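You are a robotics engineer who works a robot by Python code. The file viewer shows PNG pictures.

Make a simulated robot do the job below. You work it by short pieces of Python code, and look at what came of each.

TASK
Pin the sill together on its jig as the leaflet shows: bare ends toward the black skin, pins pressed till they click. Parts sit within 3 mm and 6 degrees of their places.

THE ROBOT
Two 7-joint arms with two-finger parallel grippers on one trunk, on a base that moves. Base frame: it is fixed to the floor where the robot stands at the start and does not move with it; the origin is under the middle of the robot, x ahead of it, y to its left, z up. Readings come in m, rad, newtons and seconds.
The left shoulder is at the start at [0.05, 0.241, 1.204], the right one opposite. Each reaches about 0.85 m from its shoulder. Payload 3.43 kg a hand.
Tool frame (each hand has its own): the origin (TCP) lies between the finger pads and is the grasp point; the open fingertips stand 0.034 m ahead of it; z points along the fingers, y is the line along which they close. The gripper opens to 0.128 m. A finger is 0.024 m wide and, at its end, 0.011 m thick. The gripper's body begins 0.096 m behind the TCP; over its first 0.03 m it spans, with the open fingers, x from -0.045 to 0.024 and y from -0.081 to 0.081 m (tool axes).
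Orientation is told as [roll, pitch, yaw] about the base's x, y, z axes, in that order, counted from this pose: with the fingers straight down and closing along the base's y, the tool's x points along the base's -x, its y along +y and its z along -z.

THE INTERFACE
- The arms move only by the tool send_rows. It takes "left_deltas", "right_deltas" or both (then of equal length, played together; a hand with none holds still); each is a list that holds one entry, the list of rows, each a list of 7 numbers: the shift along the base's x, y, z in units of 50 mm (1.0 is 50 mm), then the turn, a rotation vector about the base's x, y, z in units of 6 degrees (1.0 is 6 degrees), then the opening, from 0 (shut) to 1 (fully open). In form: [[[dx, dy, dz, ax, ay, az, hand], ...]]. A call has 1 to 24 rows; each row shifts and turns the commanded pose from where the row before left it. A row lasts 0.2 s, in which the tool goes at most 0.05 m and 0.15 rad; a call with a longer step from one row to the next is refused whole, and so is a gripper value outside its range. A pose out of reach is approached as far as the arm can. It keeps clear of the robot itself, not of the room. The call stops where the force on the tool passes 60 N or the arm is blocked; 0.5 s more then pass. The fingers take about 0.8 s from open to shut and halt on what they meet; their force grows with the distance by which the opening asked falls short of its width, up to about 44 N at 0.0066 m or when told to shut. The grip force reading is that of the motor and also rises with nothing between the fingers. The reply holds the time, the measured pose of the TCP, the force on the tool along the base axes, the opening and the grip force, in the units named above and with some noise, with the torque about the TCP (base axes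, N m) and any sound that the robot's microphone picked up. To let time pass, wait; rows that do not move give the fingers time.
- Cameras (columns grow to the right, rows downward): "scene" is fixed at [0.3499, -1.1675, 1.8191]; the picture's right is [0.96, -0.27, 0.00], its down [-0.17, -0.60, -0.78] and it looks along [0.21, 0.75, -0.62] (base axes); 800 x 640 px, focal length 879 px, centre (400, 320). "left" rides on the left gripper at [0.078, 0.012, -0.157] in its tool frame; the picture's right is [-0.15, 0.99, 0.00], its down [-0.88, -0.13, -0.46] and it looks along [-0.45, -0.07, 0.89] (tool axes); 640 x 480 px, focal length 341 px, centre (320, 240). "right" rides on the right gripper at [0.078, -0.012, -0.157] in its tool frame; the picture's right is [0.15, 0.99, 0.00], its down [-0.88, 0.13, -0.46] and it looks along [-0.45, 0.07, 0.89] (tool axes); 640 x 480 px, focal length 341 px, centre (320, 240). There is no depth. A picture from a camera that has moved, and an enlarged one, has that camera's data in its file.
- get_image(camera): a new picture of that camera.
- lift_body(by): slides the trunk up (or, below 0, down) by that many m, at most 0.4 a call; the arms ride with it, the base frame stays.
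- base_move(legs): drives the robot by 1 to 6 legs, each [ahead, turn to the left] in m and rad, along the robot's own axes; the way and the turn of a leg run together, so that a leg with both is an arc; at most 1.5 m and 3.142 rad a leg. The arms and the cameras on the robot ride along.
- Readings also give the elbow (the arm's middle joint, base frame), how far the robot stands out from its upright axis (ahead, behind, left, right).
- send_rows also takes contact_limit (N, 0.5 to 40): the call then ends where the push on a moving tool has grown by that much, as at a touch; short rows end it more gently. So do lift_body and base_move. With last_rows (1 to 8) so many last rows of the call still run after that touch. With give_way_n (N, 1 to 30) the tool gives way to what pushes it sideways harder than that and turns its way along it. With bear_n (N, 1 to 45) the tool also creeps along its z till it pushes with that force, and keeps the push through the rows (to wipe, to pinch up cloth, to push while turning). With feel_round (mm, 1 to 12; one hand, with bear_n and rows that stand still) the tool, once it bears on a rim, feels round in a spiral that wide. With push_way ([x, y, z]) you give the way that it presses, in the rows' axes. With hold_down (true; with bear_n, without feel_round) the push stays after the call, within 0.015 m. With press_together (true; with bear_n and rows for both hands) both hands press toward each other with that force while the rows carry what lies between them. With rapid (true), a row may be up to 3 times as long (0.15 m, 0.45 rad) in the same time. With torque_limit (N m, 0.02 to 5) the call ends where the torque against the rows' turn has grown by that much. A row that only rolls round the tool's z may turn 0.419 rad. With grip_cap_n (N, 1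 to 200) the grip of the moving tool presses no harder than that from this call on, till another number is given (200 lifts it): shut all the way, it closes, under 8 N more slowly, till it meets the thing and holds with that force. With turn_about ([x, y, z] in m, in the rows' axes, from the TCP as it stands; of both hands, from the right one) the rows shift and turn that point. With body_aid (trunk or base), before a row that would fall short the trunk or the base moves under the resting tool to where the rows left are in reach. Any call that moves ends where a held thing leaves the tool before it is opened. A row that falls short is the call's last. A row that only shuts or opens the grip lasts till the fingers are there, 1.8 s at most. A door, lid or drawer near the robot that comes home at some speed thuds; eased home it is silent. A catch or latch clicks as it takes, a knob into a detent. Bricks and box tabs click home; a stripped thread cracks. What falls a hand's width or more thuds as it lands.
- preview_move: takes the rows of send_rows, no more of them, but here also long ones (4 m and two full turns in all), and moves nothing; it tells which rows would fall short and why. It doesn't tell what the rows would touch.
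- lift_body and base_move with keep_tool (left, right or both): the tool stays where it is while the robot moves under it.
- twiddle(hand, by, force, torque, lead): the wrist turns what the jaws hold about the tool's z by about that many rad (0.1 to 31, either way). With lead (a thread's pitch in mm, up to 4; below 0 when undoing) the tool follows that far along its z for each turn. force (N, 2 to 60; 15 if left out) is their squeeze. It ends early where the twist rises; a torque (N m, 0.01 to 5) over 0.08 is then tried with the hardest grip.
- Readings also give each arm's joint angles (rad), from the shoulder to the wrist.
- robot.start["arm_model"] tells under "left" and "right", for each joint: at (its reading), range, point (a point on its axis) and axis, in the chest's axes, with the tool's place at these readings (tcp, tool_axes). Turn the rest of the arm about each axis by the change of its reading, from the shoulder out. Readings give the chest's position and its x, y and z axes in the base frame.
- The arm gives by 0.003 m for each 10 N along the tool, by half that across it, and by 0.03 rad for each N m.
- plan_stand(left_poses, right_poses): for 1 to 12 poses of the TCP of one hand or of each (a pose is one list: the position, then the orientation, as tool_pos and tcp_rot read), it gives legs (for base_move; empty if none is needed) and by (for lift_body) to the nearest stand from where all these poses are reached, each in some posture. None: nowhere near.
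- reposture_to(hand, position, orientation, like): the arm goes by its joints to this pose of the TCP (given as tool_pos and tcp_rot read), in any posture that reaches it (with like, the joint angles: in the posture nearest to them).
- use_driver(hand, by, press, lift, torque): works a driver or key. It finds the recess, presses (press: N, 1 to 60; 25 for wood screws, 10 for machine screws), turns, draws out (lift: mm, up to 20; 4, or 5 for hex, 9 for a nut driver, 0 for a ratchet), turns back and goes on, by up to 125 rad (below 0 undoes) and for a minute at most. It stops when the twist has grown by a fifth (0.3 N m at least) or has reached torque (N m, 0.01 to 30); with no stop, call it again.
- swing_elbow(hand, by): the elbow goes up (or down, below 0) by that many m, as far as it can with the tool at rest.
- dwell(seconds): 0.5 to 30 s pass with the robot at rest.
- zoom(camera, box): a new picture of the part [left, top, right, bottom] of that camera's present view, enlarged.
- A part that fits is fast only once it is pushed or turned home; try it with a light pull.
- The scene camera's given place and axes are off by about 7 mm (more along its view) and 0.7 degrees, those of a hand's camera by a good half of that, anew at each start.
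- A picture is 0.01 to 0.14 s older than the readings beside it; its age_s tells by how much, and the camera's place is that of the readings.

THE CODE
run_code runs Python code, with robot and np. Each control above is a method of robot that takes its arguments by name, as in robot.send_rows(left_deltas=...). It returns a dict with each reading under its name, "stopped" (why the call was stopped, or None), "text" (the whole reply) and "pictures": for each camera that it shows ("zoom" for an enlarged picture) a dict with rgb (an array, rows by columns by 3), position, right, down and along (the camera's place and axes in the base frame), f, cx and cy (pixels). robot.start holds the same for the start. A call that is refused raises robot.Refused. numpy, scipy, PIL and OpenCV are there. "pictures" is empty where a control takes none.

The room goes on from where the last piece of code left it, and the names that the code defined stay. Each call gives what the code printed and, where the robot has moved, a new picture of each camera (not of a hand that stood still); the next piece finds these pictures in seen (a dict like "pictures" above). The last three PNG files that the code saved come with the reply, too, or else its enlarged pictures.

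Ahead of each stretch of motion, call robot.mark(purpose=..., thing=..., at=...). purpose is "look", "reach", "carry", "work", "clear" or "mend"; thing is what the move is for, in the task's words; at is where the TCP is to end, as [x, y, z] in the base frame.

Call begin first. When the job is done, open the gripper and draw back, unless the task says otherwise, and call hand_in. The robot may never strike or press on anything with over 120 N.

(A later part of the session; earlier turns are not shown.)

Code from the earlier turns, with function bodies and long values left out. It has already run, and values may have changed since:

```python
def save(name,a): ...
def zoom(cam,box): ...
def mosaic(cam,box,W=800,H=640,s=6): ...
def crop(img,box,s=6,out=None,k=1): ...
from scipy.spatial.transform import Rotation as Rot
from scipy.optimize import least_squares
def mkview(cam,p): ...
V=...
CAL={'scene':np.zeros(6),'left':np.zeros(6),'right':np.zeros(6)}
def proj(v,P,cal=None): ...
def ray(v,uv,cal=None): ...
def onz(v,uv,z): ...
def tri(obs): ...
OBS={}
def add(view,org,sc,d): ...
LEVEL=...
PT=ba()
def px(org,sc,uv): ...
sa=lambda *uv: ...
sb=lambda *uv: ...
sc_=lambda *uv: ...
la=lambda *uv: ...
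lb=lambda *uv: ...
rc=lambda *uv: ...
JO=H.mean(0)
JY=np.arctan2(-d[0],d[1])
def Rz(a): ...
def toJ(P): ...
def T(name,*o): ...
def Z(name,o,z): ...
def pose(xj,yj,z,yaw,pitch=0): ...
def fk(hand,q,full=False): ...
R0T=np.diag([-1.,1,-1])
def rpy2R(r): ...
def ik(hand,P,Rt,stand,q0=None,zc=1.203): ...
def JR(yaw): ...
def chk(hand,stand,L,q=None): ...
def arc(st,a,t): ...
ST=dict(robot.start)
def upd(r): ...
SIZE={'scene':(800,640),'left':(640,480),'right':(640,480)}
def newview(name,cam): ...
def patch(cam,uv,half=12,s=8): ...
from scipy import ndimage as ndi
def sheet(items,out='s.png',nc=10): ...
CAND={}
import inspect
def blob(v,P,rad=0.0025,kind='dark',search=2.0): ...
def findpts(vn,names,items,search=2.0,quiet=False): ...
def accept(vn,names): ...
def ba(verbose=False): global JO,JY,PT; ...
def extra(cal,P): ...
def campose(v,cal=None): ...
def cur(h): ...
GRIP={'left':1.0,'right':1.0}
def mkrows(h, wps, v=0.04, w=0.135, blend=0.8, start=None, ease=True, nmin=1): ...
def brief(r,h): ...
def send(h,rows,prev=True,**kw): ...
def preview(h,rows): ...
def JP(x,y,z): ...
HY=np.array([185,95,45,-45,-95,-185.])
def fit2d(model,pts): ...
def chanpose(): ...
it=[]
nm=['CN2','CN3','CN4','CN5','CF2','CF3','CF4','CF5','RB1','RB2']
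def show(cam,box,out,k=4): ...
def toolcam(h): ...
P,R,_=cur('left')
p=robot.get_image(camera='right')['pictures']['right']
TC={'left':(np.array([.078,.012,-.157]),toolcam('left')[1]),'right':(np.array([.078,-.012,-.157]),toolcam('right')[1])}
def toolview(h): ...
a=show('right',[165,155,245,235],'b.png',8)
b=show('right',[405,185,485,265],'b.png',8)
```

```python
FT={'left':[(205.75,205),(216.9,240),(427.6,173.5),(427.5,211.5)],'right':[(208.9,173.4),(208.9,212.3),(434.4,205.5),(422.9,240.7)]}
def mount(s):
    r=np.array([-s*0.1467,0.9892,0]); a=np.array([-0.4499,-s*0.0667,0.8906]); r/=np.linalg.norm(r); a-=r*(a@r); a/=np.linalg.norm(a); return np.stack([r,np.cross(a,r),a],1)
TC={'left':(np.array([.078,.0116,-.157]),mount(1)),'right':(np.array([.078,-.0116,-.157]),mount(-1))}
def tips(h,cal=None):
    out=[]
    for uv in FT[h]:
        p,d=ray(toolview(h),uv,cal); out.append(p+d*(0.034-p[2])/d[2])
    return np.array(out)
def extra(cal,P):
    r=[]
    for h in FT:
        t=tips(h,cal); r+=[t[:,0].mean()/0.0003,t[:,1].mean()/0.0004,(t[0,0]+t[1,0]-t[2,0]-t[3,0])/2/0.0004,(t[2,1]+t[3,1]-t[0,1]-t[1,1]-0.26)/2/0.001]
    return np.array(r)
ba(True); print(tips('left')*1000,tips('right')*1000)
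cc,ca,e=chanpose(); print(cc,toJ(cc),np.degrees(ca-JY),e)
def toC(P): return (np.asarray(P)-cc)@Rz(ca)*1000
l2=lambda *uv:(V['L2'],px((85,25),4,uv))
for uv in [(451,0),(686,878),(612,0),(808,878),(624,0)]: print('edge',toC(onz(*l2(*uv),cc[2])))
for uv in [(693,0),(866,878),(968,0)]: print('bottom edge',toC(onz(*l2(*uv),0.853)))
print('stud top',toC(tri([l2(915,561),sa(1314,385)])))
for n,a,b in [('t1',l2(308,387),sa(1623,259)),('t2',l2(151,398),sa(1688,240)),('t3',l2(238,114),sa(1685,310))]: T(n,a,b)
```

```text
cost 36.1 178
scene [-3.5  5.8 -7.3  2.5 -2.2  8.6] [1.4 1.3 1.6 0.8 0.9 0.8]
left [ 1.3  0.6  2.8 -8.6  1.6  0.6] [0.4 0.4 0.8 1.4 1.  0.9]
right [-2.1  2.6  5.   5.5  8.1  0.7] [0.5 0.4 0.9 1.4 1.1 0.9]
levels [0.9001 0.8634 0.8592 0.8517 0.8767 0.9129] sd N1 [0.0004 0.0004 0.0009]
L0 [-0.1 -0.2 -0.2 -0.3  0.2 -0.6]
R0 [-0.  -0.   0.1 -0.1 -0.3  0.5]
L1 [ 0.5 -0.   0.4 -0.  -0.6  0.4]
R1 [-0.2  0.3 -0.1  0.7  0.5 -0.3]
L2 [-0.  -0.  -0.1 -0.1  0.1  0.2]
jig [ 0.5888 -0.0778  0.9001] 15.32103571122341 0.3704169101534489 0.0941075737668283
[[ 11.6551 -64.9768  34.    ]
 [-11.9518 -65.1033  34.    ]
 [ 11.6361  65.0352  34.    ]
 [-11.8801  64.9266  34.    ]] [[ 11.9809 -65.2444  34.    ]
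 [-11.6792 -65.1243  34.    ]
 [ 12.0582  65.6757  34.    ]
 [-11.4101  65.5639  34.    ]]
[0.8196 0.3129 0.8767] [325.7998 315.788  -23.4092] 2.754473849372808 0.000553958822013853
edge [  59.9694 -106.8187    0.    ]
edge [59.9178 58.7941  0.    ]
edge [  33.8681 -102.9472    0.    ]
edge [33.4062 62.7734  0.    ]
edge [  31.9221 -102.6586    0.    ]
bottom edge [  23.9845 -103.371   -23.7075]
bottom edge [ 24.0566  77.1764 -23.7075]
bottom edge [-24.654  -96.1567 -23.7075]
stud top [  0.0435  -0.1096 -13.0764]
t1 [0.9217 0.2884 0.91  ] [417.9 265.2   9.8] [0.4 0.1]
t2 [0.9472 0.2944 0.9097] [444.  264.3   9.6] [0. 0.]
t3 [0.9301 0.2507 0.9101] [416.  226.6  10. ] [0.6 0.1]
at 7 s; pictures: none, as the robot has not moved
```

```python
def cur(h):
    p=robot.get_image(camera=h)['pictures'][h]; v=mkview(h,p); R=v['R']@TC[h][1].T
    return v['p']-R@TC[h][0],R,ST[h+'_opening']
def rep(h):
    P,R,o=cur(h); e=Rot.from_matrix(R@R0T.T).as_euler('xyz'); print('  cam-pose',P,'J',np.round(toJ(P),2),'rot',np.round(np.degrees(e)-[0,0,np.degrees(JY)],2),'reading-cam',np.round((np.array(ST[h+'_tool_pos'])-P)*1000,1)); return P,R
rep('left');rep('right')
Rch=rpy2R([0,0,ca+np.pi/2]); tgt=np.r_[cc[:2],0.9052]
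robot.mark(purpose="reach",thing="grey sill channel",at=[float(x) for x in tgt])
rows=mkrows('left',[(np.r_[cc[:2],0.94],Rch,None),(tgt,None,None)],v=0.018)
r=send('left',rows); P,R=rep('left'); print(toC(P))
```

```text
cam-pose [0.8163 0.3137 0.9861] J [322.83 317.51  85.99] rot [ 0.03 -0.16 92.72] reading-cam [-0.7 -0.1 -0.6]
  cam-pose [ 0.515  -0.453   1.2164] J [-170.26 -342.34  316.3 ] rot [  0.07  -0.15 -35.93] reading-cam [-0.6  1.9 -0.5]
t 9.0 stopped: None | left [0.8196 0.3111 0.904 ] J [325.4 314.1   3.9] rot [-0.06 -0.4  92.62] F [0.1, -0.8, -0.5] T [-0.01, -0.02, 0.01] op 0.128 gf 0.1
   >> left joints allow a turn about the tool's z of: [2.094, -3.84]
  cam-pose [0.818  0.3123 0.9043] J [324.16 315.67   4.17] rot [-0.02 -0.28 92.69] reading-cam [ 1.6 -1.2 -0.3]
[-1.6417 -0.0379 27.5803]
at 9 s; pictures: scene, left
```

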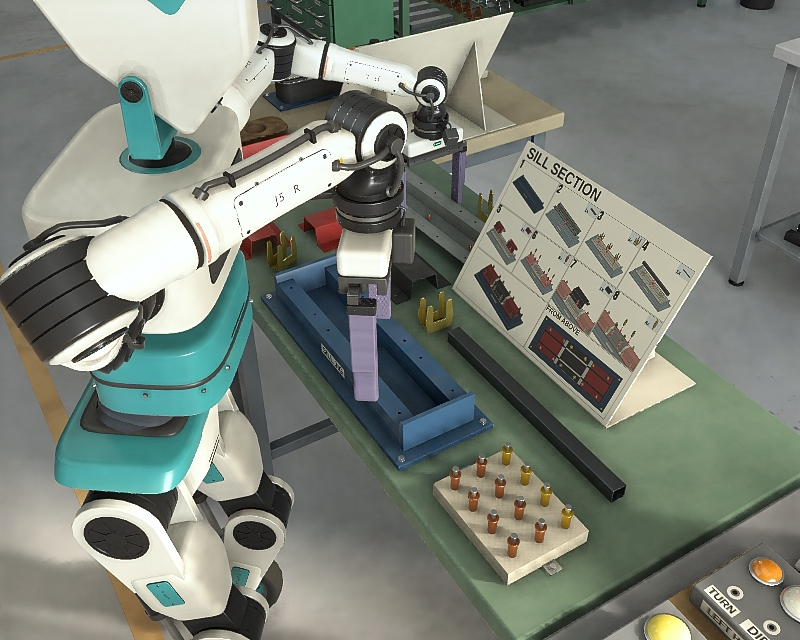

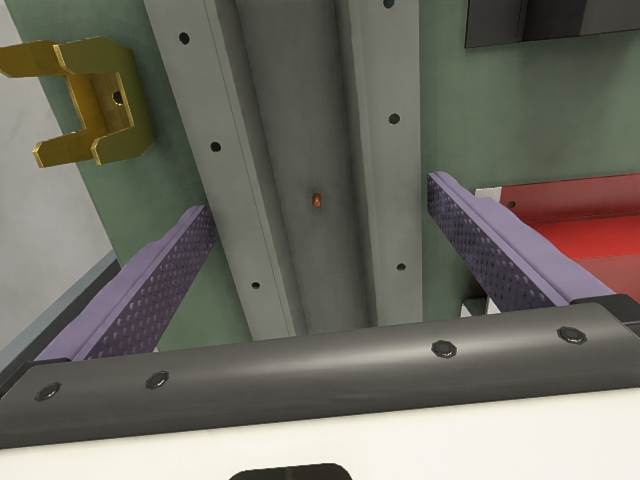

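```python
newview('L3','left'); it=[]; nm=['CN3','CN4','CF3','CF4','CF5','RB2']; findpts('L3',nm,it); accept('L3',nm)
l3a=show('left',[0,25,170,180],'a.png',6)
def grip(h,g,n=1,**kw):
    rows=[[0,0,0,0,0,0,float(min(1,g/0.128))]]*n; return send(h,rows,**kw)
rows=mkrows('left',[(tgt,Rch,None)],ease=False); rows[-1][6]=0.0; rows+=[[0,0,0,0,0,0,0.0]]
r=send('left',rows); P,R=rep('left'); print(toC(P))
```

```text
L3 CN3 [ 1.98 -0.36] 0.85 0.97
L3 CN4 [2.35 0.11] 0.77 1.27
L3 CF3 [ 2.47 -0.28] 1.13 0.97
L3 CF4 [3.06 0.24] 0.97 1.24
L3 CF5 [3.49 0.81] 0.95 1.07
L3 RB2 [ 1.49 -0.3 ] 1.11 0.9
t 10.5 stopped: None | left [0.8206 0.3123 0.9057] J [326.6 315.    5.6] rot [-0.06  0.29 93.08] F [1.1, -1.0, 0.1] T [0.12, 0.15, -0.09] op 0.1195 gf 44.0
   >> left joints allow a turn about the tool's z of: [1.92, -3.84]
  cam-pose [0.8183 0.3129 0.9059] J [324.54 316.17   5.83] rot [-0.17  0.21 92.97] reading-cam [ 2.3 -0.6 -0.2]
[-1.2424  0.4409 29.2383]
at 11 s; pictures: scene, left, a.png
```

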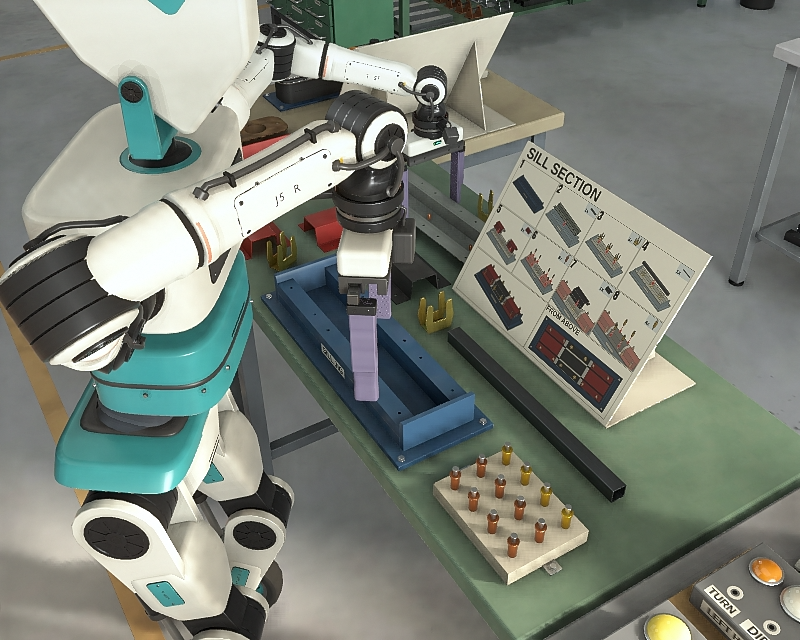

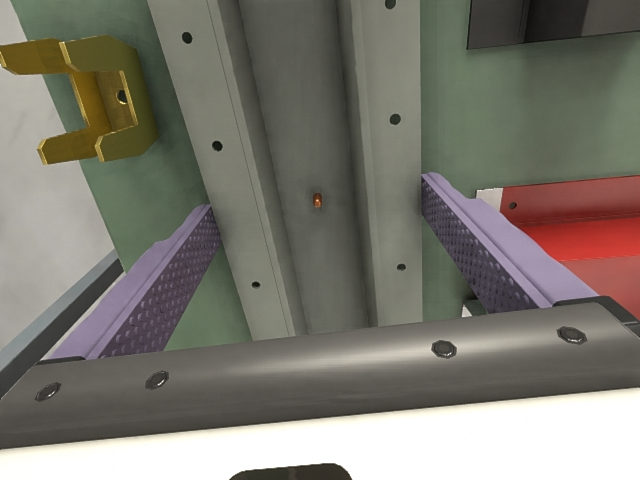

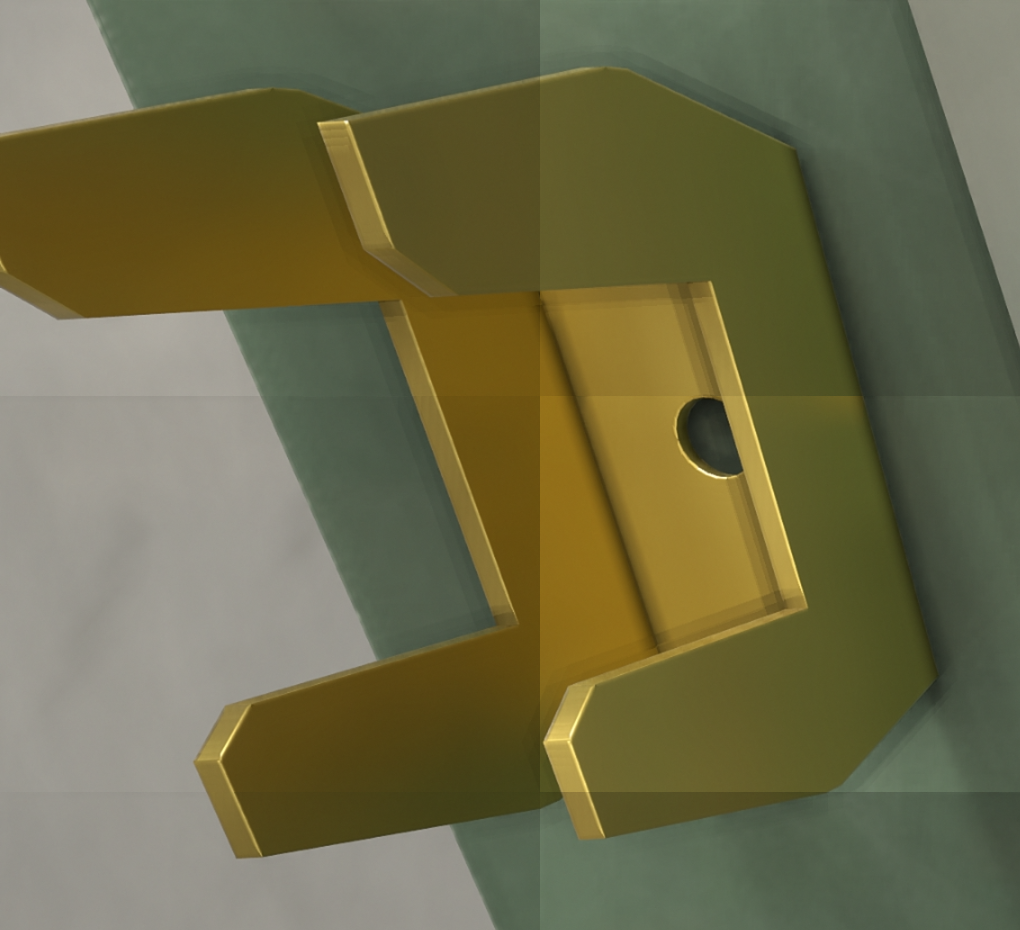

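```python
src=inspect.getsource(ba) if False else None
def ba(verbose=False,sp=.0008,sr=.001):
    global PT,JO,JY
    cams=['scene','left','right']
    lv={n:i for i,g in enumerate(LEVEL) for n in g}
    names=[n for n in OBS if len(OBS[n])>1 or n in lv]
    for n in names:
        if n not in PT: PT[n]=tri([(V[v],uv) for v,uv in OBS[n].items()])
    z0=[np.mean([PT[n][2] for n in g if n in PT]) for g in LEVEL]
    vs=[vn for vn in V if V[vn]['cam']!='scene' and any(vn in OBS[n] for n in names)]
    nl=len(LEVEL); o1=18+nl; o2=o1+6*len(vs)
    x0=np.concatenate([np.concatenate([CAL[c] for c in cams]),z0,np.concatenate([V[v].get('d',np.zeros(6)) for v in vs]),np.ravel([PT[n] for n in names])])
    idxs={vn:[i for i,n in enumerate(names) if vn in OBS[n]] for vn in V}; idxs={k:v for k,v in idxs.items() if v}
    meas={vn:np.array([OBS[names[i]][vn] for i in idx]) for vn,idx in idxs.items()}
    li=np.array([i for i,n in enumerate(names) if n in lv]); lz=np.array([lv[n] for n in names if n in lv])
    def res(x):
        cal={c:x[6*i:6*i+6] for i,c in enumerate(cams)}; zs=x[18:o1]; D=x[o1:o2].reshape(-1,6); P=x[o2:].reshape(-1,3)
        r=[cal['scene']/np.array([.005,.005,.008,.008,.008,.008])]
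        for c in cams[1:]: r.append(cal[c]/np.array([.0025,.0025,.004,.0055,.0055,.0055]))
        r.append((D/np.array([sp]*3+[sr]*3)).ravel())
        for vn,idx in idxs.items():
            v=dict(V[vn]); v['d']=D[vs.index(vn)] if vn in vs else np.zeros(6)
            r.append(((proj(v,P[idx],cal)-meas[vn])/0.15).ravel())
        r.append((P[li,2]-zs[lz])/0.0001)
        r.append(extra(cal,dict(zip(names,P))))
        return np.concatenate(r)
    s=least_squares(res,x0,x_scale=0.001,loss='soft_l1',f_scale=2.5)
    for i,c in enumerate(cams): CAL[c]=s.x[6*i:6*i+6]
    for i,vn in enumerate(vs): V[vn]['d']=s.x[o1+6*i:o1+6*i+6]
    PT.update(zip(names,s.x[o2:].reshape(-1,3)))
    sd=np.sqrt(np.diag(np.linalg.inv(s.jac.T@s.jac)))
    print('cost',round(s.cost,1),len(s.fun)-len(s.x)); 
    for i,c in enumerate(cams): print(c,np.round(CAL[c]*1000,1),np.round(sd[6*i:6*i+6]*1000,1))
    print('levels',s.x[18:o1],'sd N1',sd[o2:o2+3])
    if verbose:
        for vn in vs: print(vn,np.round(V[vn]['d']*1000,1))
    for n in names:
        for v,uv in OBS[n].items():
            e=proj(V[v],PT[n])-uv
            if np.abs(e).max()>0.6: print('  bad',n,v,np.round(e,1))
    H=np.array([PT[a+str(i)] for a in 'NF' for i in range(1,7)])
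    JO=H.mean(0); d=(PT['N1']+PT['F1']-PT['N6']-PT['F6']); JY=np.arctan2(-d[0],d[1]); print('jig',JO,np.degrees(JY),np.linalg.norm(d)/2,np.linalg.norm(H[:6].mean(0)-H[6:].mean(0)))
ba(True)
cc,ca,e=chanpose(); print(cc,np.degrees(ca-JY),e)
def hole_model(n): return np.array([(-.047 if n[-2]=='N' else .047),HY[int(n[-1])-1]/1000,0])
def pnp_tool(h,model,uvs,t0,R0,wrot=1e9):
    v=toolview(h); model=np.array(model); uvs=np.array(uvs)
    def f(x): return np.r_[((proj(v,model@(Rot.from_rotvec(x[3:]).as_matrix()@R0).T+t0+x[:3])-uvs)/0.15).ravel(),x[3:]/wrot]
    s=least_squares(f,np.zeros(6),x_scale=0.001); return t0+s.x[:3],Rot.from_rotvec(s.x[3:]).as_matrix()@R0,np.abs(s.fun[:-3]).max()*0.15
def chan_in_tool(t0,R0,names,it,search=2.0):
    v=toolview('left'); M=[];U=[]
    for n in names:
        b=blob(v,R0@hole_model(n)+t0,0.0026,search=search)
        if b: M.append(hole_model(n));U.append(b['uv']); it.append((n,b['img']))
    return pnp_tool('left',M,U,t0,R0)
P,R,_=cur('left'); it=[]
tC,RC,e=chan_in_tool(R.T@(cc-P),R.T@Rz(ca),['CN3','CN4','CF3','CF4','CF5'],it); print(tC*1000,RC,e)
```

```text
cost 40.8 190
scene [-3.2  5.5 -6.7  2.4 -2.4  8. ] [1.6 1.3 1.9 0.7 1.  0.9]
left [ 1.1  0.5  2.5 -8.7  2.2  0.3] [0.4 0.4 0.9 1.4 1.1 1.1]
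right [-2.2  2.5  5.1  4.6  8.1  0.3] [0.5 0.4 1.  1.5 1.2 1.1]
levels [0.9004 0.8637 0.8595 0.852  0.877  0.9132] sd N1 [0.0005 0.0005 0.001 ]
L0 [-0.3 -0.4 -0.6 -0.6 -0.2 -0.4]
R0 [-0.2 -0.1 -0.  -0.1 -0.2  0.8]
L1 [ 0.8 -0.1  0.5  0.2 -0.2  0.3]
R1 [-0.4  0.7 -0.1  0.7  0.5 -0.4]
L2 [-0.6 -0.  -0.3 -0.1  0.2  0.6]
L3 [ 0.8  0.   0.6  0.   0.  -0.5]
jig [ 0.5887 -0.0779  0.9004] 15.364826099104969 0.37011754486384785 0.09407139204037072
[0.8191 0.3127 0.877 ] 2.7694948327389834 0.0002901458152865244
[-0.0595 -0.0391 28.4658] [[ 0.0023 -1.      0.0047]
 [-1.     -0.0023 -0.0037]
 [ 0.0037 -0.0047 -1.    ]] 0.0711445354500313
at 11 s; pictures: 286_zoom.png, 287_zoom.png, 288_zoom.png
```

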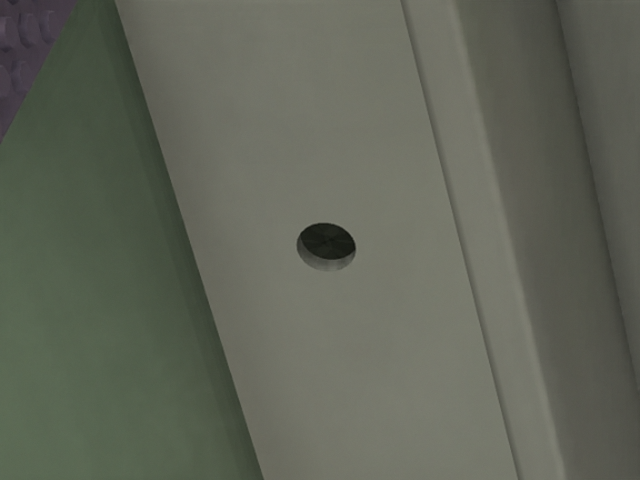

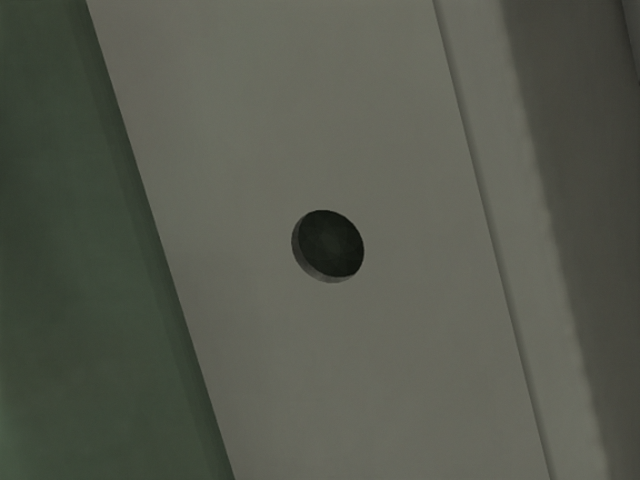

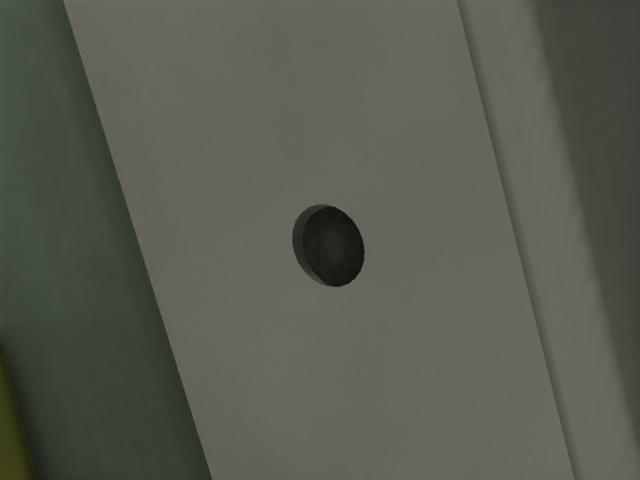

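```python
def dot(): save('s.png',np.zeros((8,8,3),np.uint8))
EST={}
def meas(h):
    p=robot.get_image(camera=h)['pictures'][h]; v=mkview(h,p); R=v['R']@TC[h][1].T; P=v['p']-R@TC[h][0]
    R2=rpy2R(ST[h+'_tcp_rot']); Rm=Rot.from_rotvec(0.4*Rot.from_matrix(R2@R.T).as_rotvec()).as_matrix()@R
    return (P+np.array(ST[h+'_tool_pos']))/2,Rm
def cur(h):
    if h not in EST: EST[h]=meas(h)
    return EST[h][0].copy(),EST[h][1].copy(),ST[h+'_opening']
def eul(R): return np.round(np.degrees(Rot.from_matrix(R@R0T.T).as_euler('xyz'))-[0,0,np.degrees(JY)],2)
def send(h,rows,k=0.5,**kw):
    r=None
    for i in range(0,len(rows),24):
        ch=rows[i:i+24]; P,R,_=cur(h)
        r=upd(robot.send_rows(**{h+'_deltas':[ch]},**kw)); GRIP[h]=ch[-1][6]
        for w in ch: P=P+np.array(w[:3])*0.05; R=Rot.from_rotvec(np.array(w[3:6])*np.radians(6)).as_matrix()@R
        Pm,Rm=meas(h); dv=Rot.from_matrix(Rm@R.T).as_rotvec()
        kk=1 if (r['stopped'] or 'bear_n' in kw or 'give_way_n' in kw or np.linalg.norm(Pm-P)>0.004) else k
        EST[h]=(P+kk*(Pm-P),Rot.from_rotvec(dv*max(kk,0.7)).as_matrix()@R)
        print('t',r['t'],'stop:',r['stopped'],'|',h,'J',np.round(toJ(EST[h][0]),1),'rot',eul(Rm),'meas-cmd',np.round((Pm-P)@Rz(JY)*1000,1),'F',r[h+'_ft_force'],'T',r[h+'_wrist_torque'],'op',r[h+'_opening'],'gf',r[h+'_grasp_force'])
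        known=('t:','left_','right_','trunk','robot x','stands','chest','left joints','right joints')
        for l in r['text'].split('\n'):
            if not l.startswith(known) or 'mean' in l: print('   >>',l)
        if r['stopped']: break
    return r
EST['left']=(cc-Rch@np.array([0,0,0.0285])+Rz(ca)@np.array([0.0007,0,0]),Rch)
tgt=JP(0,0,0.982)
rows=mkrows('left',[(JP(322,319,0.99),None,None),(JP(190,295,1.0),None,None),(JP(10,15,1.0),JR(90),None),(tgt,None,None)],v=0.03,blend=1.0)
print(len(rows))
robot.mark(purpose="carry",thing="grey sill channel into the jig",at=[float(x) for x in JP(0,0,0.935)])
r=send('left',rows); print(r['left_joint angles'])
it=[]; tC,RC,e=chan_in_tool(tC,RC,['CN3','CN4','CF3','CF4','CF5'],it); print(tC*1000,RC,e); dot()
```

```text
22
t 15.3 stop: None | left J [-0.  -0.1 82.7] rot [ 0.28  0.49 90.23] meas-cmd [-0.  -0.2  2.1] F [-0.4, -0.6, -10.6] T [0.01, 0.0, 0.0] op 0.1195 gf 44.0
[1.96, 0.686, -1.916, 2.332, -1.414, 1.293, 0.632]
[ 0.0716 -0.0656 28.6769] [[ 0.0023 -1.      0.0023]
 [-1.     -0.0023 -0.0035]
 [ 0.0035 -0.0023 -1.    ]] 0.2904851414556333
at 15 s; pictures: scene, left, s.png
```

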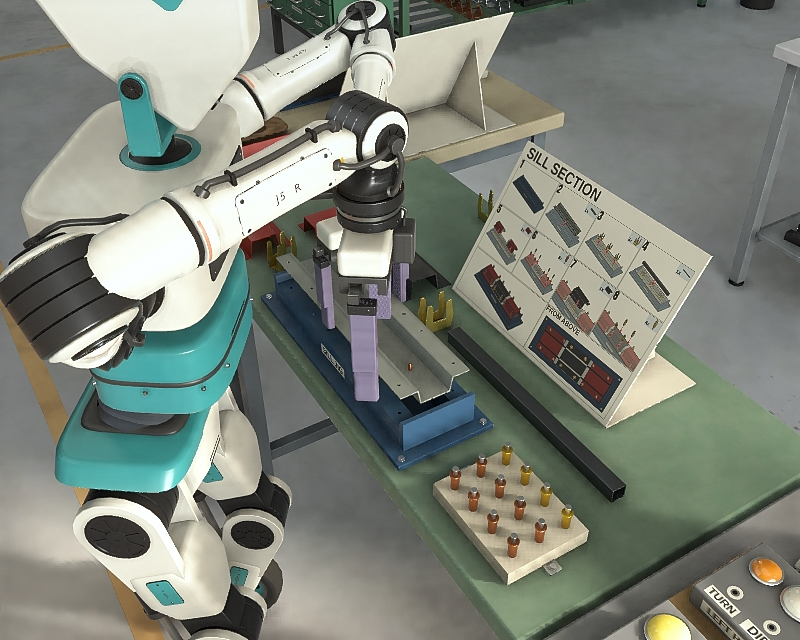

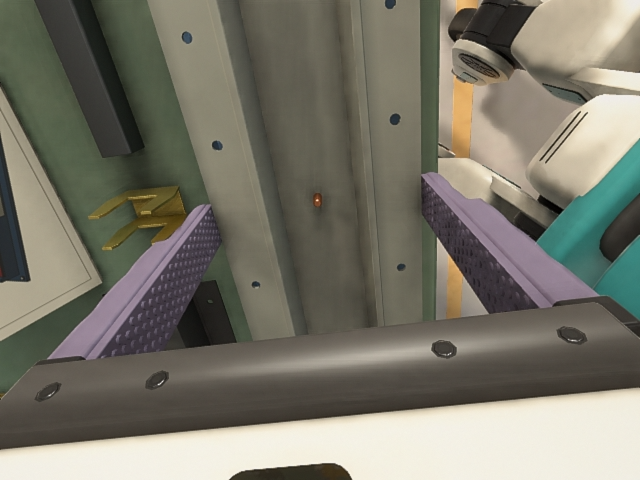

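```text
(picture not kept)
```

```python
P,R,_=cur('left'); tw=P+R@tC; Rw=R@RC; it=[]; M=[];U=[]
for n in ['CN6','CF6','CF5','CF4','CN1','CN2']:
    b=blob(V['S0'],tw+Rw@hole_model(n),0.0026)
    if b: it.append((n,b['img'])); print(n,np.round(b['uv']-b['pred'],2),round(b['con'],2),round(b['area'],2)); CAND[('S',n)]=b
b=blob(toolview('left'),R.T@(PT['K2']-P)); print(b['uv']-b['pred']); it.append(('K2',b['img']))
sheet(it)
```

```text
CN6 [-0.29 -0.49] 1.25 0.51
CF6 [-0.23 -0.6 ] 0.39 0.55
CF5 [-0.11 -0.53] 0.48 0.43
CF4 [-0.1  -0.51] 0.44 0.56
CN1 [-0.53 -0.57] 0.46 0.46
CN2 [-0.51 -0.57] 0.57 0.48
[-2.0417 -0.1365]
at 15 s; pictures: s.png
```

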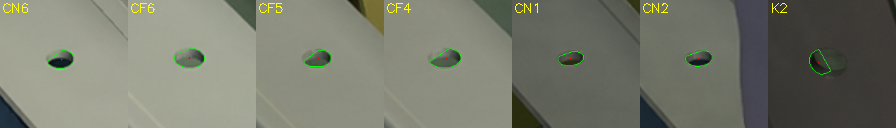

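```python
Rt=Rz(JY)@RC.T
rows=mkrows('left',[(JP(0,0,0.960),Rt,None)],v=0.02)
r=send('left',rows)
rows=mkrows('left',[(JP(0,0,0.932),Rt,None)],v=0.005,ease=False)
r=send('left',rows,contact_limit=5); dot()
```

```text
t 16.1 stop: None | left J [ 0.1 -0.3 60.3] rot [-0.26  0.2  90.16] meas-cmd [ 0.2 -0.6  1.3] F [-0.4, -1.0, -10.9] T [-0.01, 0.03, 0.0] op 0.1195 gf 43.9
t 18.1 stop: stopped in row 6 (left hand): the force on the tool changed by as much as was asked; the commanded pose now lies on the row's line, as far along as the tool got | left J [-0.6 -0.3 34.2] rot [-0.2   0.13 90.07] meas-cmd [-0.6 -0.3  2.6] F [0.8, -0.7, -9.8] T [0.01, 0.1, 0.03] op 0.1195 gf 43.9
   >> stopped in row 6 (left hand): the force on the tool changed by as much as was asked; the commanded pose now lies on the row's line, as far along as the tool got
at 18 s; pictures: scene, left, s.png
```

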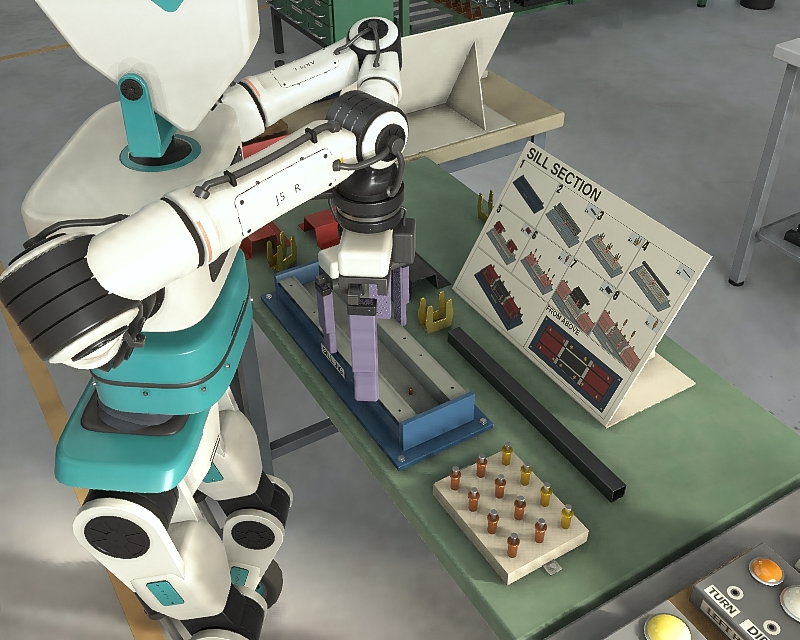

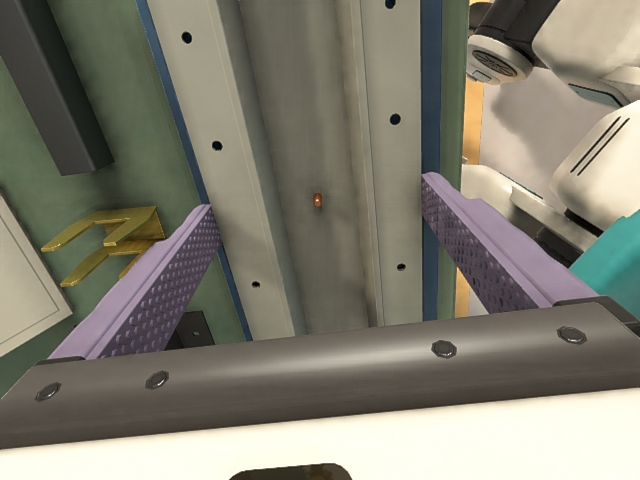

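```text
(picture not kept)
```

```python
l3=lambda *uv:(V['L3'],px((0,25),6,uv))
pts={}
for n,a,b in [('slot1',l3(711,282),l2(354,163)),('slot2',l3(806,606),l2(388,320)),('slot3',l3(401,301),l2(211,172)),('slot4',l3(517,625),l2(249,327)),('base1',l3(797,151),l2(383,101)),('base2',l3(938,679),l2(436,364)),('tipA',l3(349,121),l2(239,87)),('tipB',l3(605,838),l2(322,412)),('tipC',l3(236,857),l2(153,422))]:
    pts[n]=T(n,a,b)
hc=Z('hole',l2(336,240),0.8525)
for n,o in [('A',l3(349,121)),('A2',l3(394,248)),('B2',l3(570,740)),('B',l3(605,838)),('Bin',l3(581,839)),('C2',l3(195,761)),('C',l3(236,857)),('D',l2(54,100))]: pts[n]=Z(n,o,0.9103)
for n,o in [('b1',l3(797,151)),('b2',l3(938,679))]: pts[n]=Z(n,o,0.8503)
c=(pts['A']+pts['B']+pts['C']+pts['D'])/4; d=pts['B']+pts['C']-pts['A']-pts['D']; print(toJ(c),np.degrees(np.arctan2(d[1],d[0])-JY))
dot()
```

```text
slot1 [0.928  0.2572 0.8706] [415.9 233.2 -29.8] [0.2 0.1]
slot2 [0.923  0.2827 0.8693] [417.9 259.2 -31.1] [0.2 0.1]
slot3 [0.9514 0.2625 0.8737] [439.9 232.2 -26.7] [0.3 0.2]
slot4 [0.9477 0.2881 0.8709] [443.1 257.8 -29.5] [0.2 0.1]
base1 [0.9302 0.2474 0.8493] [415.5 223.2 -51.1] [0. 0.]
base2 [0.9215 0.2935 0.8463] [419.3 270.  -54.1] [0.1 0.1]
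tipA [0.9304 0.2471 0.9084] [415.6 222.8   8. ] [0. 0.]
tipB [0.9197 0.2921 0.9093] [417.2 269.1   8.9] [0.1 0.1]
tipC [0.9473 0.2984 0.9088] [445.5 267.9   8.4] [0.1 0.1]
hole [0.9384 0.2726 0.8525] [430.1 245.4 -47.9]
A [0.9291 0.2469 0.9103] [414.3 223.    9.9]
A2 [0.9276 0.2539 0.9103] [414.7 230.2   9.9]
B2 [0.9206 0.2848 0.9103] [416.2 261.8   9.9]
B [0.9191 0.2918 0.9103] [416.5 268.9   9.9]
Bin [0.9208 0.2921 0.9103] [418.3 268.8   9.9]
C2 [0.9476 0.2908 0.9103] [443.8 260.5   9.9]
C [0.9461 0.2978 0.9103] [444.2 267.5   9.9]
D [0.9565 0.2533 0.9103] [442.4 221.9   9.9]
b1 [0.9298 0.2474 0.8503] [415.1 223.3 -50.1]
b2 [0.9198 0.2924 0.8503] [417.4 269.3 -50.1]
[429.3571 245.3474   9.899 ] 87.45900535041582
at 18 s; pictures: s.png
```

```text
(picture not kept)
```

```python
robot.mark(purpose="clear",thing="grey sill channel",at=[float(x) for x in JP(0,0,0.935)])
r=send('left',[[0,0,0,0,0,0,1.0]])
tgt=JP(429.8,245.3,0.8885)
rows=mkrows('left',[(JP(0,0,0.985),None,None),(JP(200,230,1.0),None,0.06),(JP(425,245.3,0.985),JR(87.4),0.05),(JP(429.8,245.3,0.95),None,None)],v=0.04)
rows+=mkrows('left',[(tgt,None,0.05)],v=0.025,start=(JP(429.8,245.3,0.95),JR(87.4),0))
for w in rows[-5:]: w[6]=0.05/0.128
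print(len(rows),np.round([w[6] for w in rows],2))
```

```text
t 19.3 stop: None | left J [-0.5 -0.6 33.5] rot [-0.24  0.22 90.11] meas-cmd [ 0.3 -0.6 -1.3] F [0.9, -0.3, 0.2] T [-0.05, -0.05, -0.02] op 0.1278 gf 0.1
   >> left_mean force: [0.14, 0.19, -1.84]
   >> right_mean force: [0.1, 0.07, 0.16]
22 [1.   0.99 0.94 0.87 0.8  0.73 0.66 0.59 0.52 0.47 0.45 0.44 0.42 0.41 0.4  0.39 0.39 0.39 0.39 0.39 0.39 0.39]
at 19 s; pictures: scene, left
```

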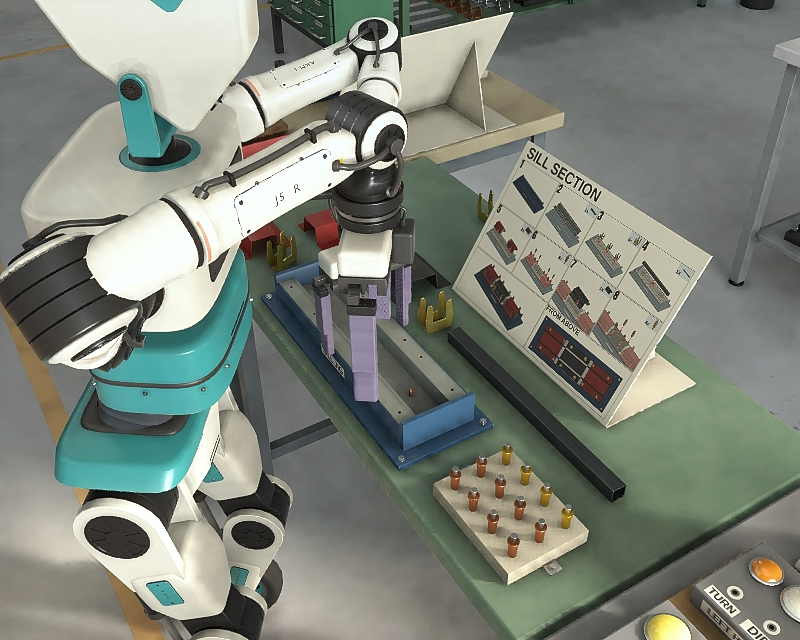

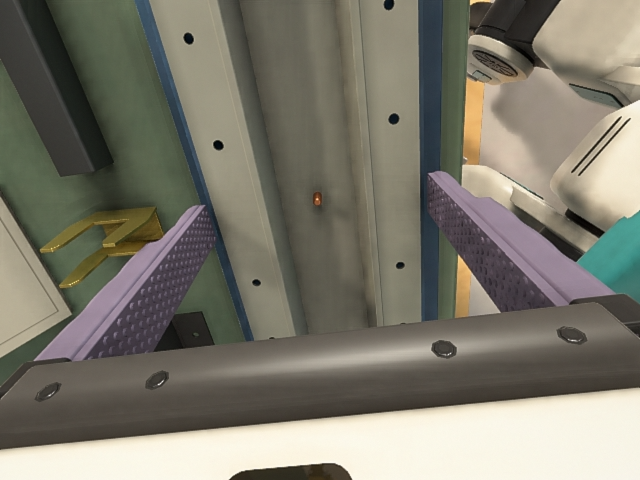

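```python
QS=['Q%s%d'%(a,i) for a in 'NF' for i in range(1,7)]
for n in QS: PT[n]=JO+Rz(JY)@hole_model(n)+[0,0,0.0016]
newview('L4','left'); it=[]
findpts('L4',['QN3','QN4','QF3','QF4','QF5'],it)
findpts('S0',['QN6','QF6','QF5','QF4','QN1','QN2'],it)
sheet(it,nc=11)
show('scene',[385,350,485,430],'a.png',8)
```

```text
L4 QN3 [-0.09 -0.98] 1.98 0.98
L4 QN4 [ 0.   -0.95] 1.25 1.3
L4 QF3 [-0.15 -0.95] 2.22 0.97
L4 QF4 [ 0.   -1.01] 1.87 1.27
L4 QF5 [-0.01 -1.15] 1.33 1.09
S0 QN6 [-0.03  0.06] 1.62 0.65
S0 QF6 [0.11 0.05] 1.52 0.64
S0 QF5 [0.07 0.03] 1.51 0.6
S0 QF4 [0.07 0.03] 1.54 0.78
S0 QN1 [-0.12 -0.01] 0.93 0.54
S0 QN2 [0.9  0.08] 1.07 1.66
at 19 s; pictures: s.png, a.png
```

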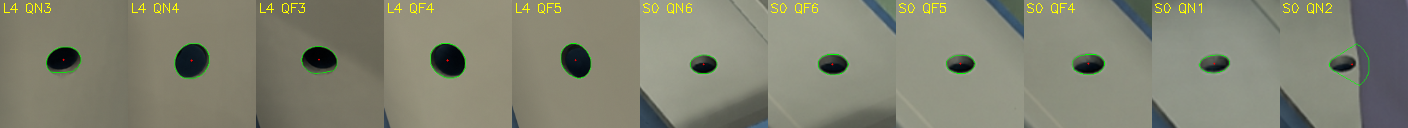

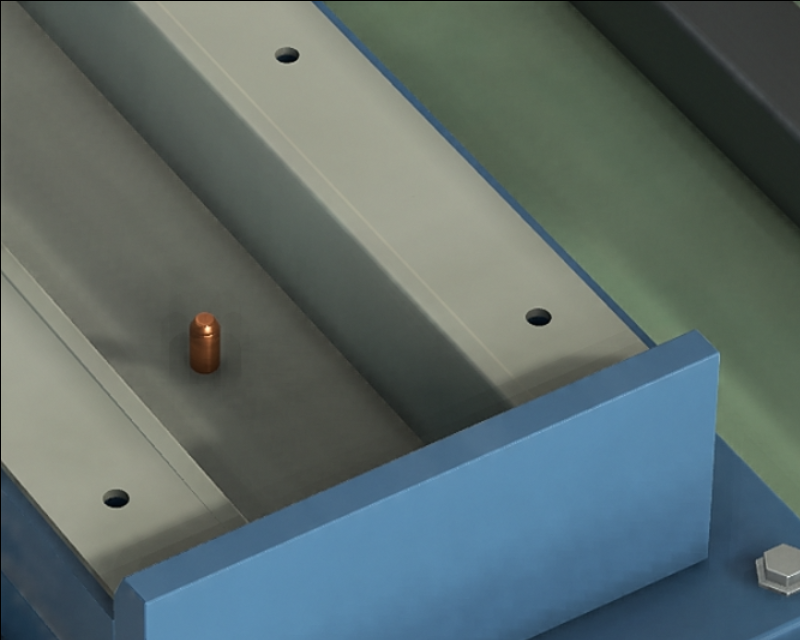

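```python
def mkrows(h,wps,v=0.04,w=0.135,blend=0.8,start=None,ease=True,nmin=1):
    P0,R0,_=start or cur(h)
    Ps=[P0];Rs=[R0];Gs=[GRIP[h]];vs=[]
    for wp in wps:
        P,R,g=wp[:3]; vs.append(wp[3] if len(wp)>3 else v)
        Ps.append(Ps[-1] if P is None else np.array(P,float));Rs.append(Rs[-1] if R is None else R);Gs.append(Gs[-1] if g is None else min(1,g/0.128))
    rv=[np.zeros(3)]
    for a,b in zip(Rs[:-1],Rs[1:]): rv.append(rv[-1]+Rot.from_matrix(b@a.T).as_rotvec())
    X=np.c_[Ps,rv,Gs]; dX=np.diff(X,axis=0)
    T=np.maximum.reduce([np.linalg.norm(dX[:,:3],axis=1)/np.array(vs),np.linalg.norm(dX[:,3:6],axis=1)/w,np.full(len(dX),0.05)]); ts=np.r_[0,np.cumsum(T)]
    dt=0.02; pad=blend if ease else 0
    tt=np.arange(-pad,ts[-1]+pad+dt,dt); Y=np.stack([np.interp(tt,ts,X[:,k]) for k in range(7)],1)
    if ease: Y=ndi.uniform_filter1d(Y,int(2*blend/dt)|1,axis=0,mode='nearest')
    n=max(nmin,int(np.ceil(tt[-1]-tt[0]-0.05))); tq=np.linspace(tt[0],tt[-1],n+1); Q=np.stack([np.interp(tq,tt,Y[:,k]) for k in range(7)],1); Q[0]=X[0];Q[-1]=X[-1]
    RR=[Rot.from_rotvec(q[3:6]).as_matrix()@R0 for q in Q]
    err=Rot.from_matrix(Rs[-1]@RR[-1].T).as_rotvec(); RR=[Rot.from_rotvec(err*i/n).as_matrix()@R for i,R in enumerate(RR)]
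    rows=[]
    for i in range(1,n+1):
        rows.append([*((Q[i,:3]-Q[i-1,:3])/0.05),*(Rot.from_matrix(RR[i]@RR[i-1].T).as_rotvec()/np.radians(6)),float(np.clip(round(Q[i,6],4),0,1))])
    return [[float(x) for x in r] for r in rows]
def preview(h,rows):
    t=robot.preview_move(**{h+'_deltas':[rows[:24]]})['text']; print(len(rows),'rows;',t); return 'every row is in reach' in t
def go(h,wps,check=True,mk={},**kw):
    rows=mkrows(h,wps,**mk)
    if check and not preview(h,rows): raise RuntimeError('not in reach')
    return send(h,rows,**kw)
def mark(p,t,at): robot.mark(purpose=p,thing=t,at=[float(x) for x in at])
accept('L4',['QN3','QF3','QF4','QF5','QN4']); accept('S0',['QN6','QF6','QF5','QF4','QN1']); LEVEL.append(QS)
tgt=JP(429.8,245.3,0.8885)
mark('reach','yellow bracket (far one)',tgt)
r=go('left',[(JP(0,0,0.985),None,None),(JP(200,235,1.0),None,0.06),(JP(429.8,245.3,0.985),JR(87.4),0.05),(tgt,None,None,0.02)]); print(r['left_joint angles']); dot()
```

```text
22 rows; every row is in reach
t 24.1 stop: None | left J [429.7 245.3 -12.6] rot [ 0.12 -0.26 87.57] meas-cmd [-0.3 -0.  -1.3] F [-0.6, 0.1, -0.5] T [0.0, 0.01, 0.01] op 0.0498 gf 0.0
[1.628, 0.993, -2.066, 0.798, -1.227, 1.281, -1.243]
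at 24 s; pictures: scene, left, s.png
```

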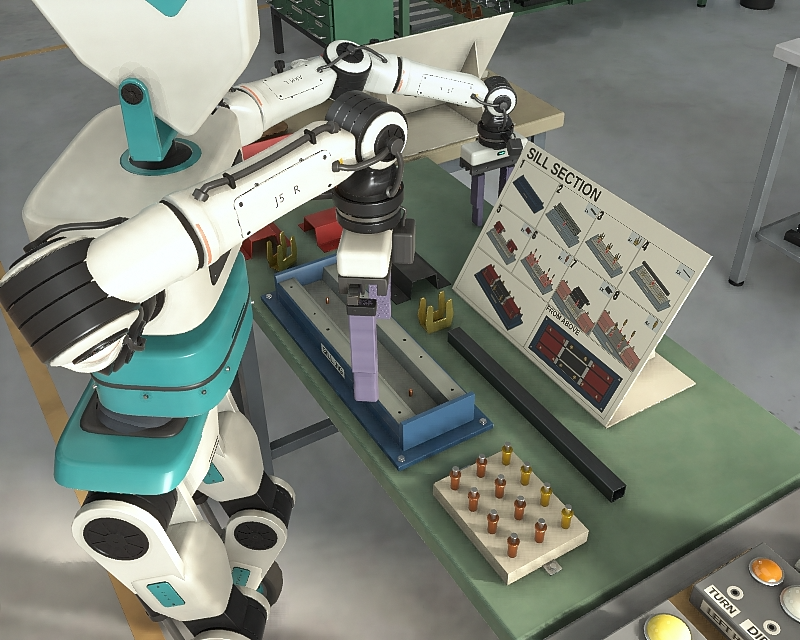

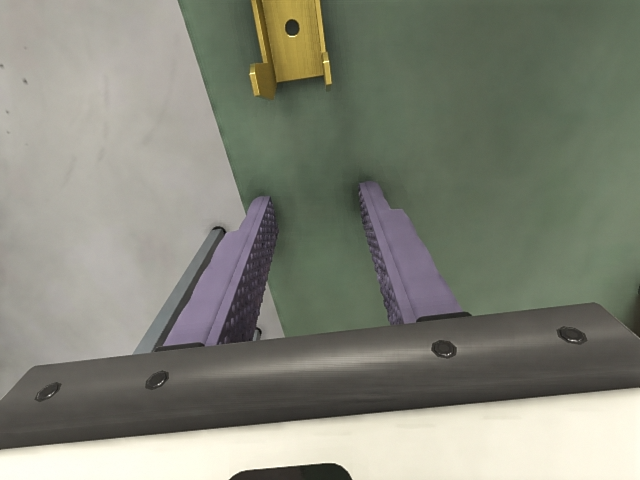

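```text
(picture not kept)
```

```python
print(r['text'])
newview('L5','left')
print(toJ(onz(V['L5'],(292,27),0.8525)))
show('left',[220,0,360,110],'a.png',6)
show('scene',[430,130,560,270],'b.png',6)
```

```text
t: 24.1
left_tool_pos: [0.9381, 0.272, 0.8867]
left_tcp_rot: [0.002, -0.003, 1.795]
left_ft_force: [-0.6, 0.1, -0.5]
left_wrist_torque: [0.0, 0.01, 0.01]
left_opening: 0.0498
left_grasp_force: 0.0
left_joint angles: [1.628, 0.993, -2.066, 0.798, -1.227, 1.281, -1.243]
left_elbow: [0.6505, 0.2837, 1.2036]
right_tool_pos: [0.5144, -0.4517, 1.2159]
right_tcp_rot: [-0.001, 0.0, -0.359]
right_ft_force: [-1.5, -0.5, -0.4]
right_wrist_torque: [0.02, 0.01, -0.04]
right_opening: 0.1279
right_grasp_force: 0.0
right_joint angles: [-0.429, 2.337, 0.951, 1.831, 2.33, -1.689, 0.829]
right_elbow: [0.2446, -0.5716, 1.4042]
left joints allow a turn about the tool's z of: [1.745, -4.189]
trunk travel left (down, up): [-0.378, 0.023]
robot x, y, heading: [0.259, -0.0956, -0.358]
stands out: [0.577, 0.28, 0.638, 0.526]
chest position: [0.2576, -0.0941, 1.2018]
chest axes: [[0.9364, -0.3508, 0.0], [0.3508, 0.9364, 0.0], [0.0, 0.0, 1.0]]
[423.6749 153.4264 -47.901 ]
at 24 s; pictures: a.png, b.png
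```

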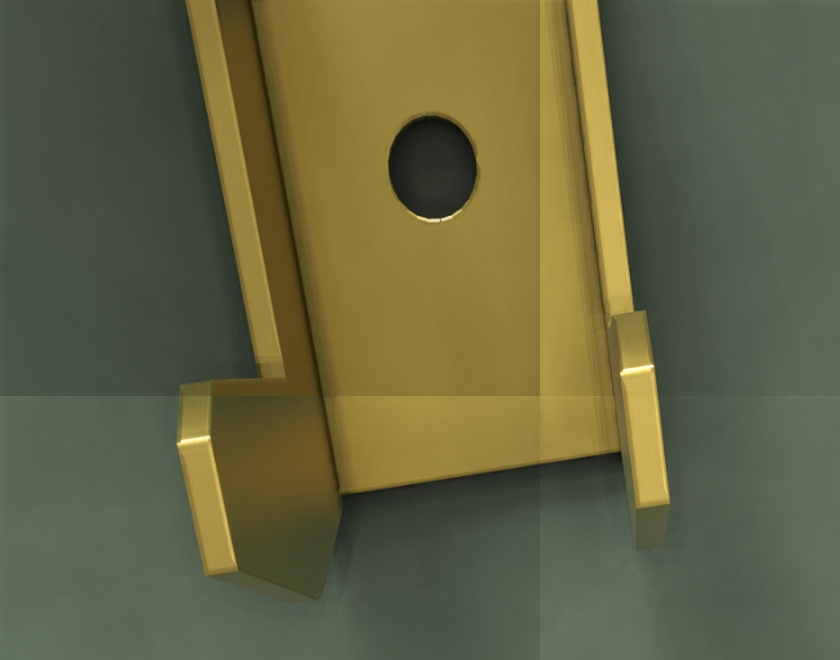

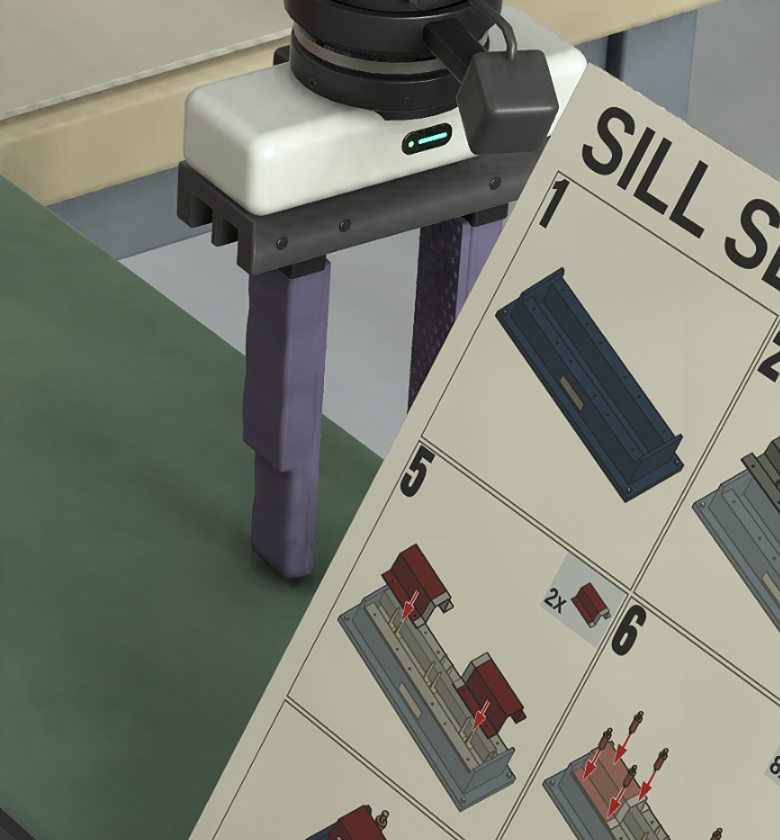

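```python
l5=lambda *uv:(V['L5'],px((220,0),6,uv))
hc=Z('hole',l5(433,167),0.8523)
A=Z('tipL',l5(207,575),0.9103);B=Z('tipR',l5(669,503),0.9103)
e1=onz(*l5(256,378),0.8703)-onz(*l5(187,0),0.8703); e2=onz(*l5(634,311),0.8703)-onz(*l5(599,0),0.8703)
print([np.degrees(np.arctan2(e[1],e[0])-JY) for e in (e1,e2)], np.degrees(np.arctan2(*(B-A)[1::-1])-JY)-90)
b1=Z('b',l5(341,493),0.8523);b2=Z('b',l5(622,452),0.8523)
dot()
```

```text
hole [0.9565 0.1826 0.8523] [423.7 153.8 -48.1]
tipL [0.9649 0.2082 0.9103] [438.6 176.1   9.9]
tipR [0.9379 0.2021 0.9103] [410.9 177.4   9.9]
[np.float64(86.48812265685334), np.float64(87.00873575554539)] -272.6767355833333
b [0.9632 0.2067 0.8523] [436.5 175.2 -48.1]
b [0.9398 0.2016 0.8523] [412.7 176.5 -48.1]
at 24 s; pictures: s.png
```

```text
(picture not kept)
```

```python
def Ry(a): return Rot.from_euler('y',np.radians(a)).as_matrix()
Rg=JR(87)@Ry(28); ax=Rz(JY+np.radians(87))[:,0]
tip=JP(423.7,153.8,0.8603)-0.002*ax; tgt=tip-0.034*Rg[:,2]; print(toJ(tgt))
P,R,_=cur('left')
mark('mend','yellow bracket (far one), found 9 cm from where it was',tgt)
r=go('left',[((P+tgt)/2+[0,0,0.012]+0.01*ax,JR(87)@Ry(20),None),(tgt,Rg,None)],mk=dict(v=0.02,w=0.11)); print(r['left_joint angles']); dot()
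```

```text
[424.4307 167.7429 -10.0808]
8 rows; every row is in reach
t 26.2 stop: None | left J [424.6 167.9 -10. ] rot [-0.37 28.15 86.9 ] meas-cmd [0.3 0.3 0.2] F [0.9, 0.5, -0.3] T [0.0, -0.03, 0.01] op 0.0498 gf 0.1
[1.454, 1.045, -1.817, 0.747, -0.84, 1.203, -1.482]
at 26 s; pictures: scene, left, s.png
```

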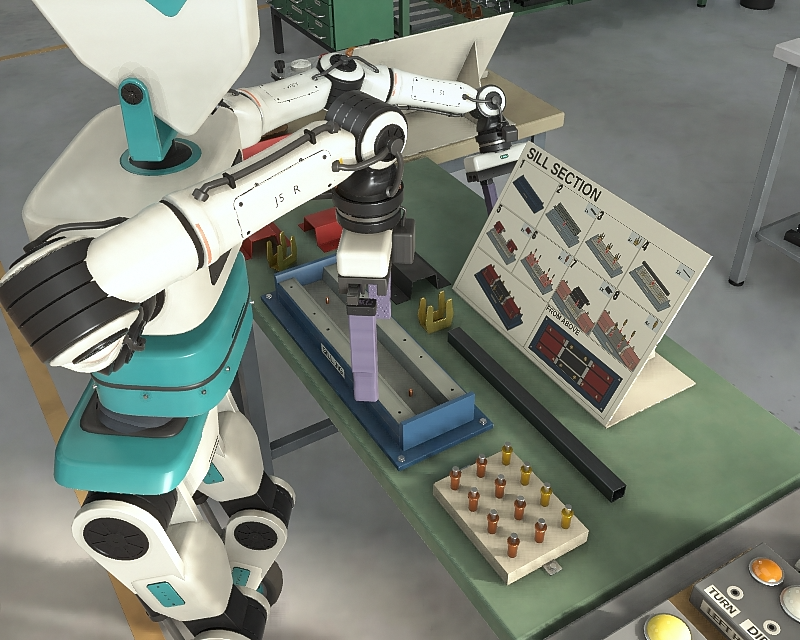

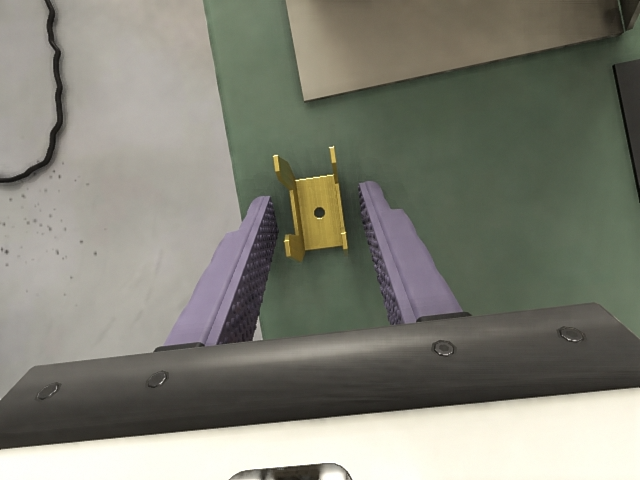

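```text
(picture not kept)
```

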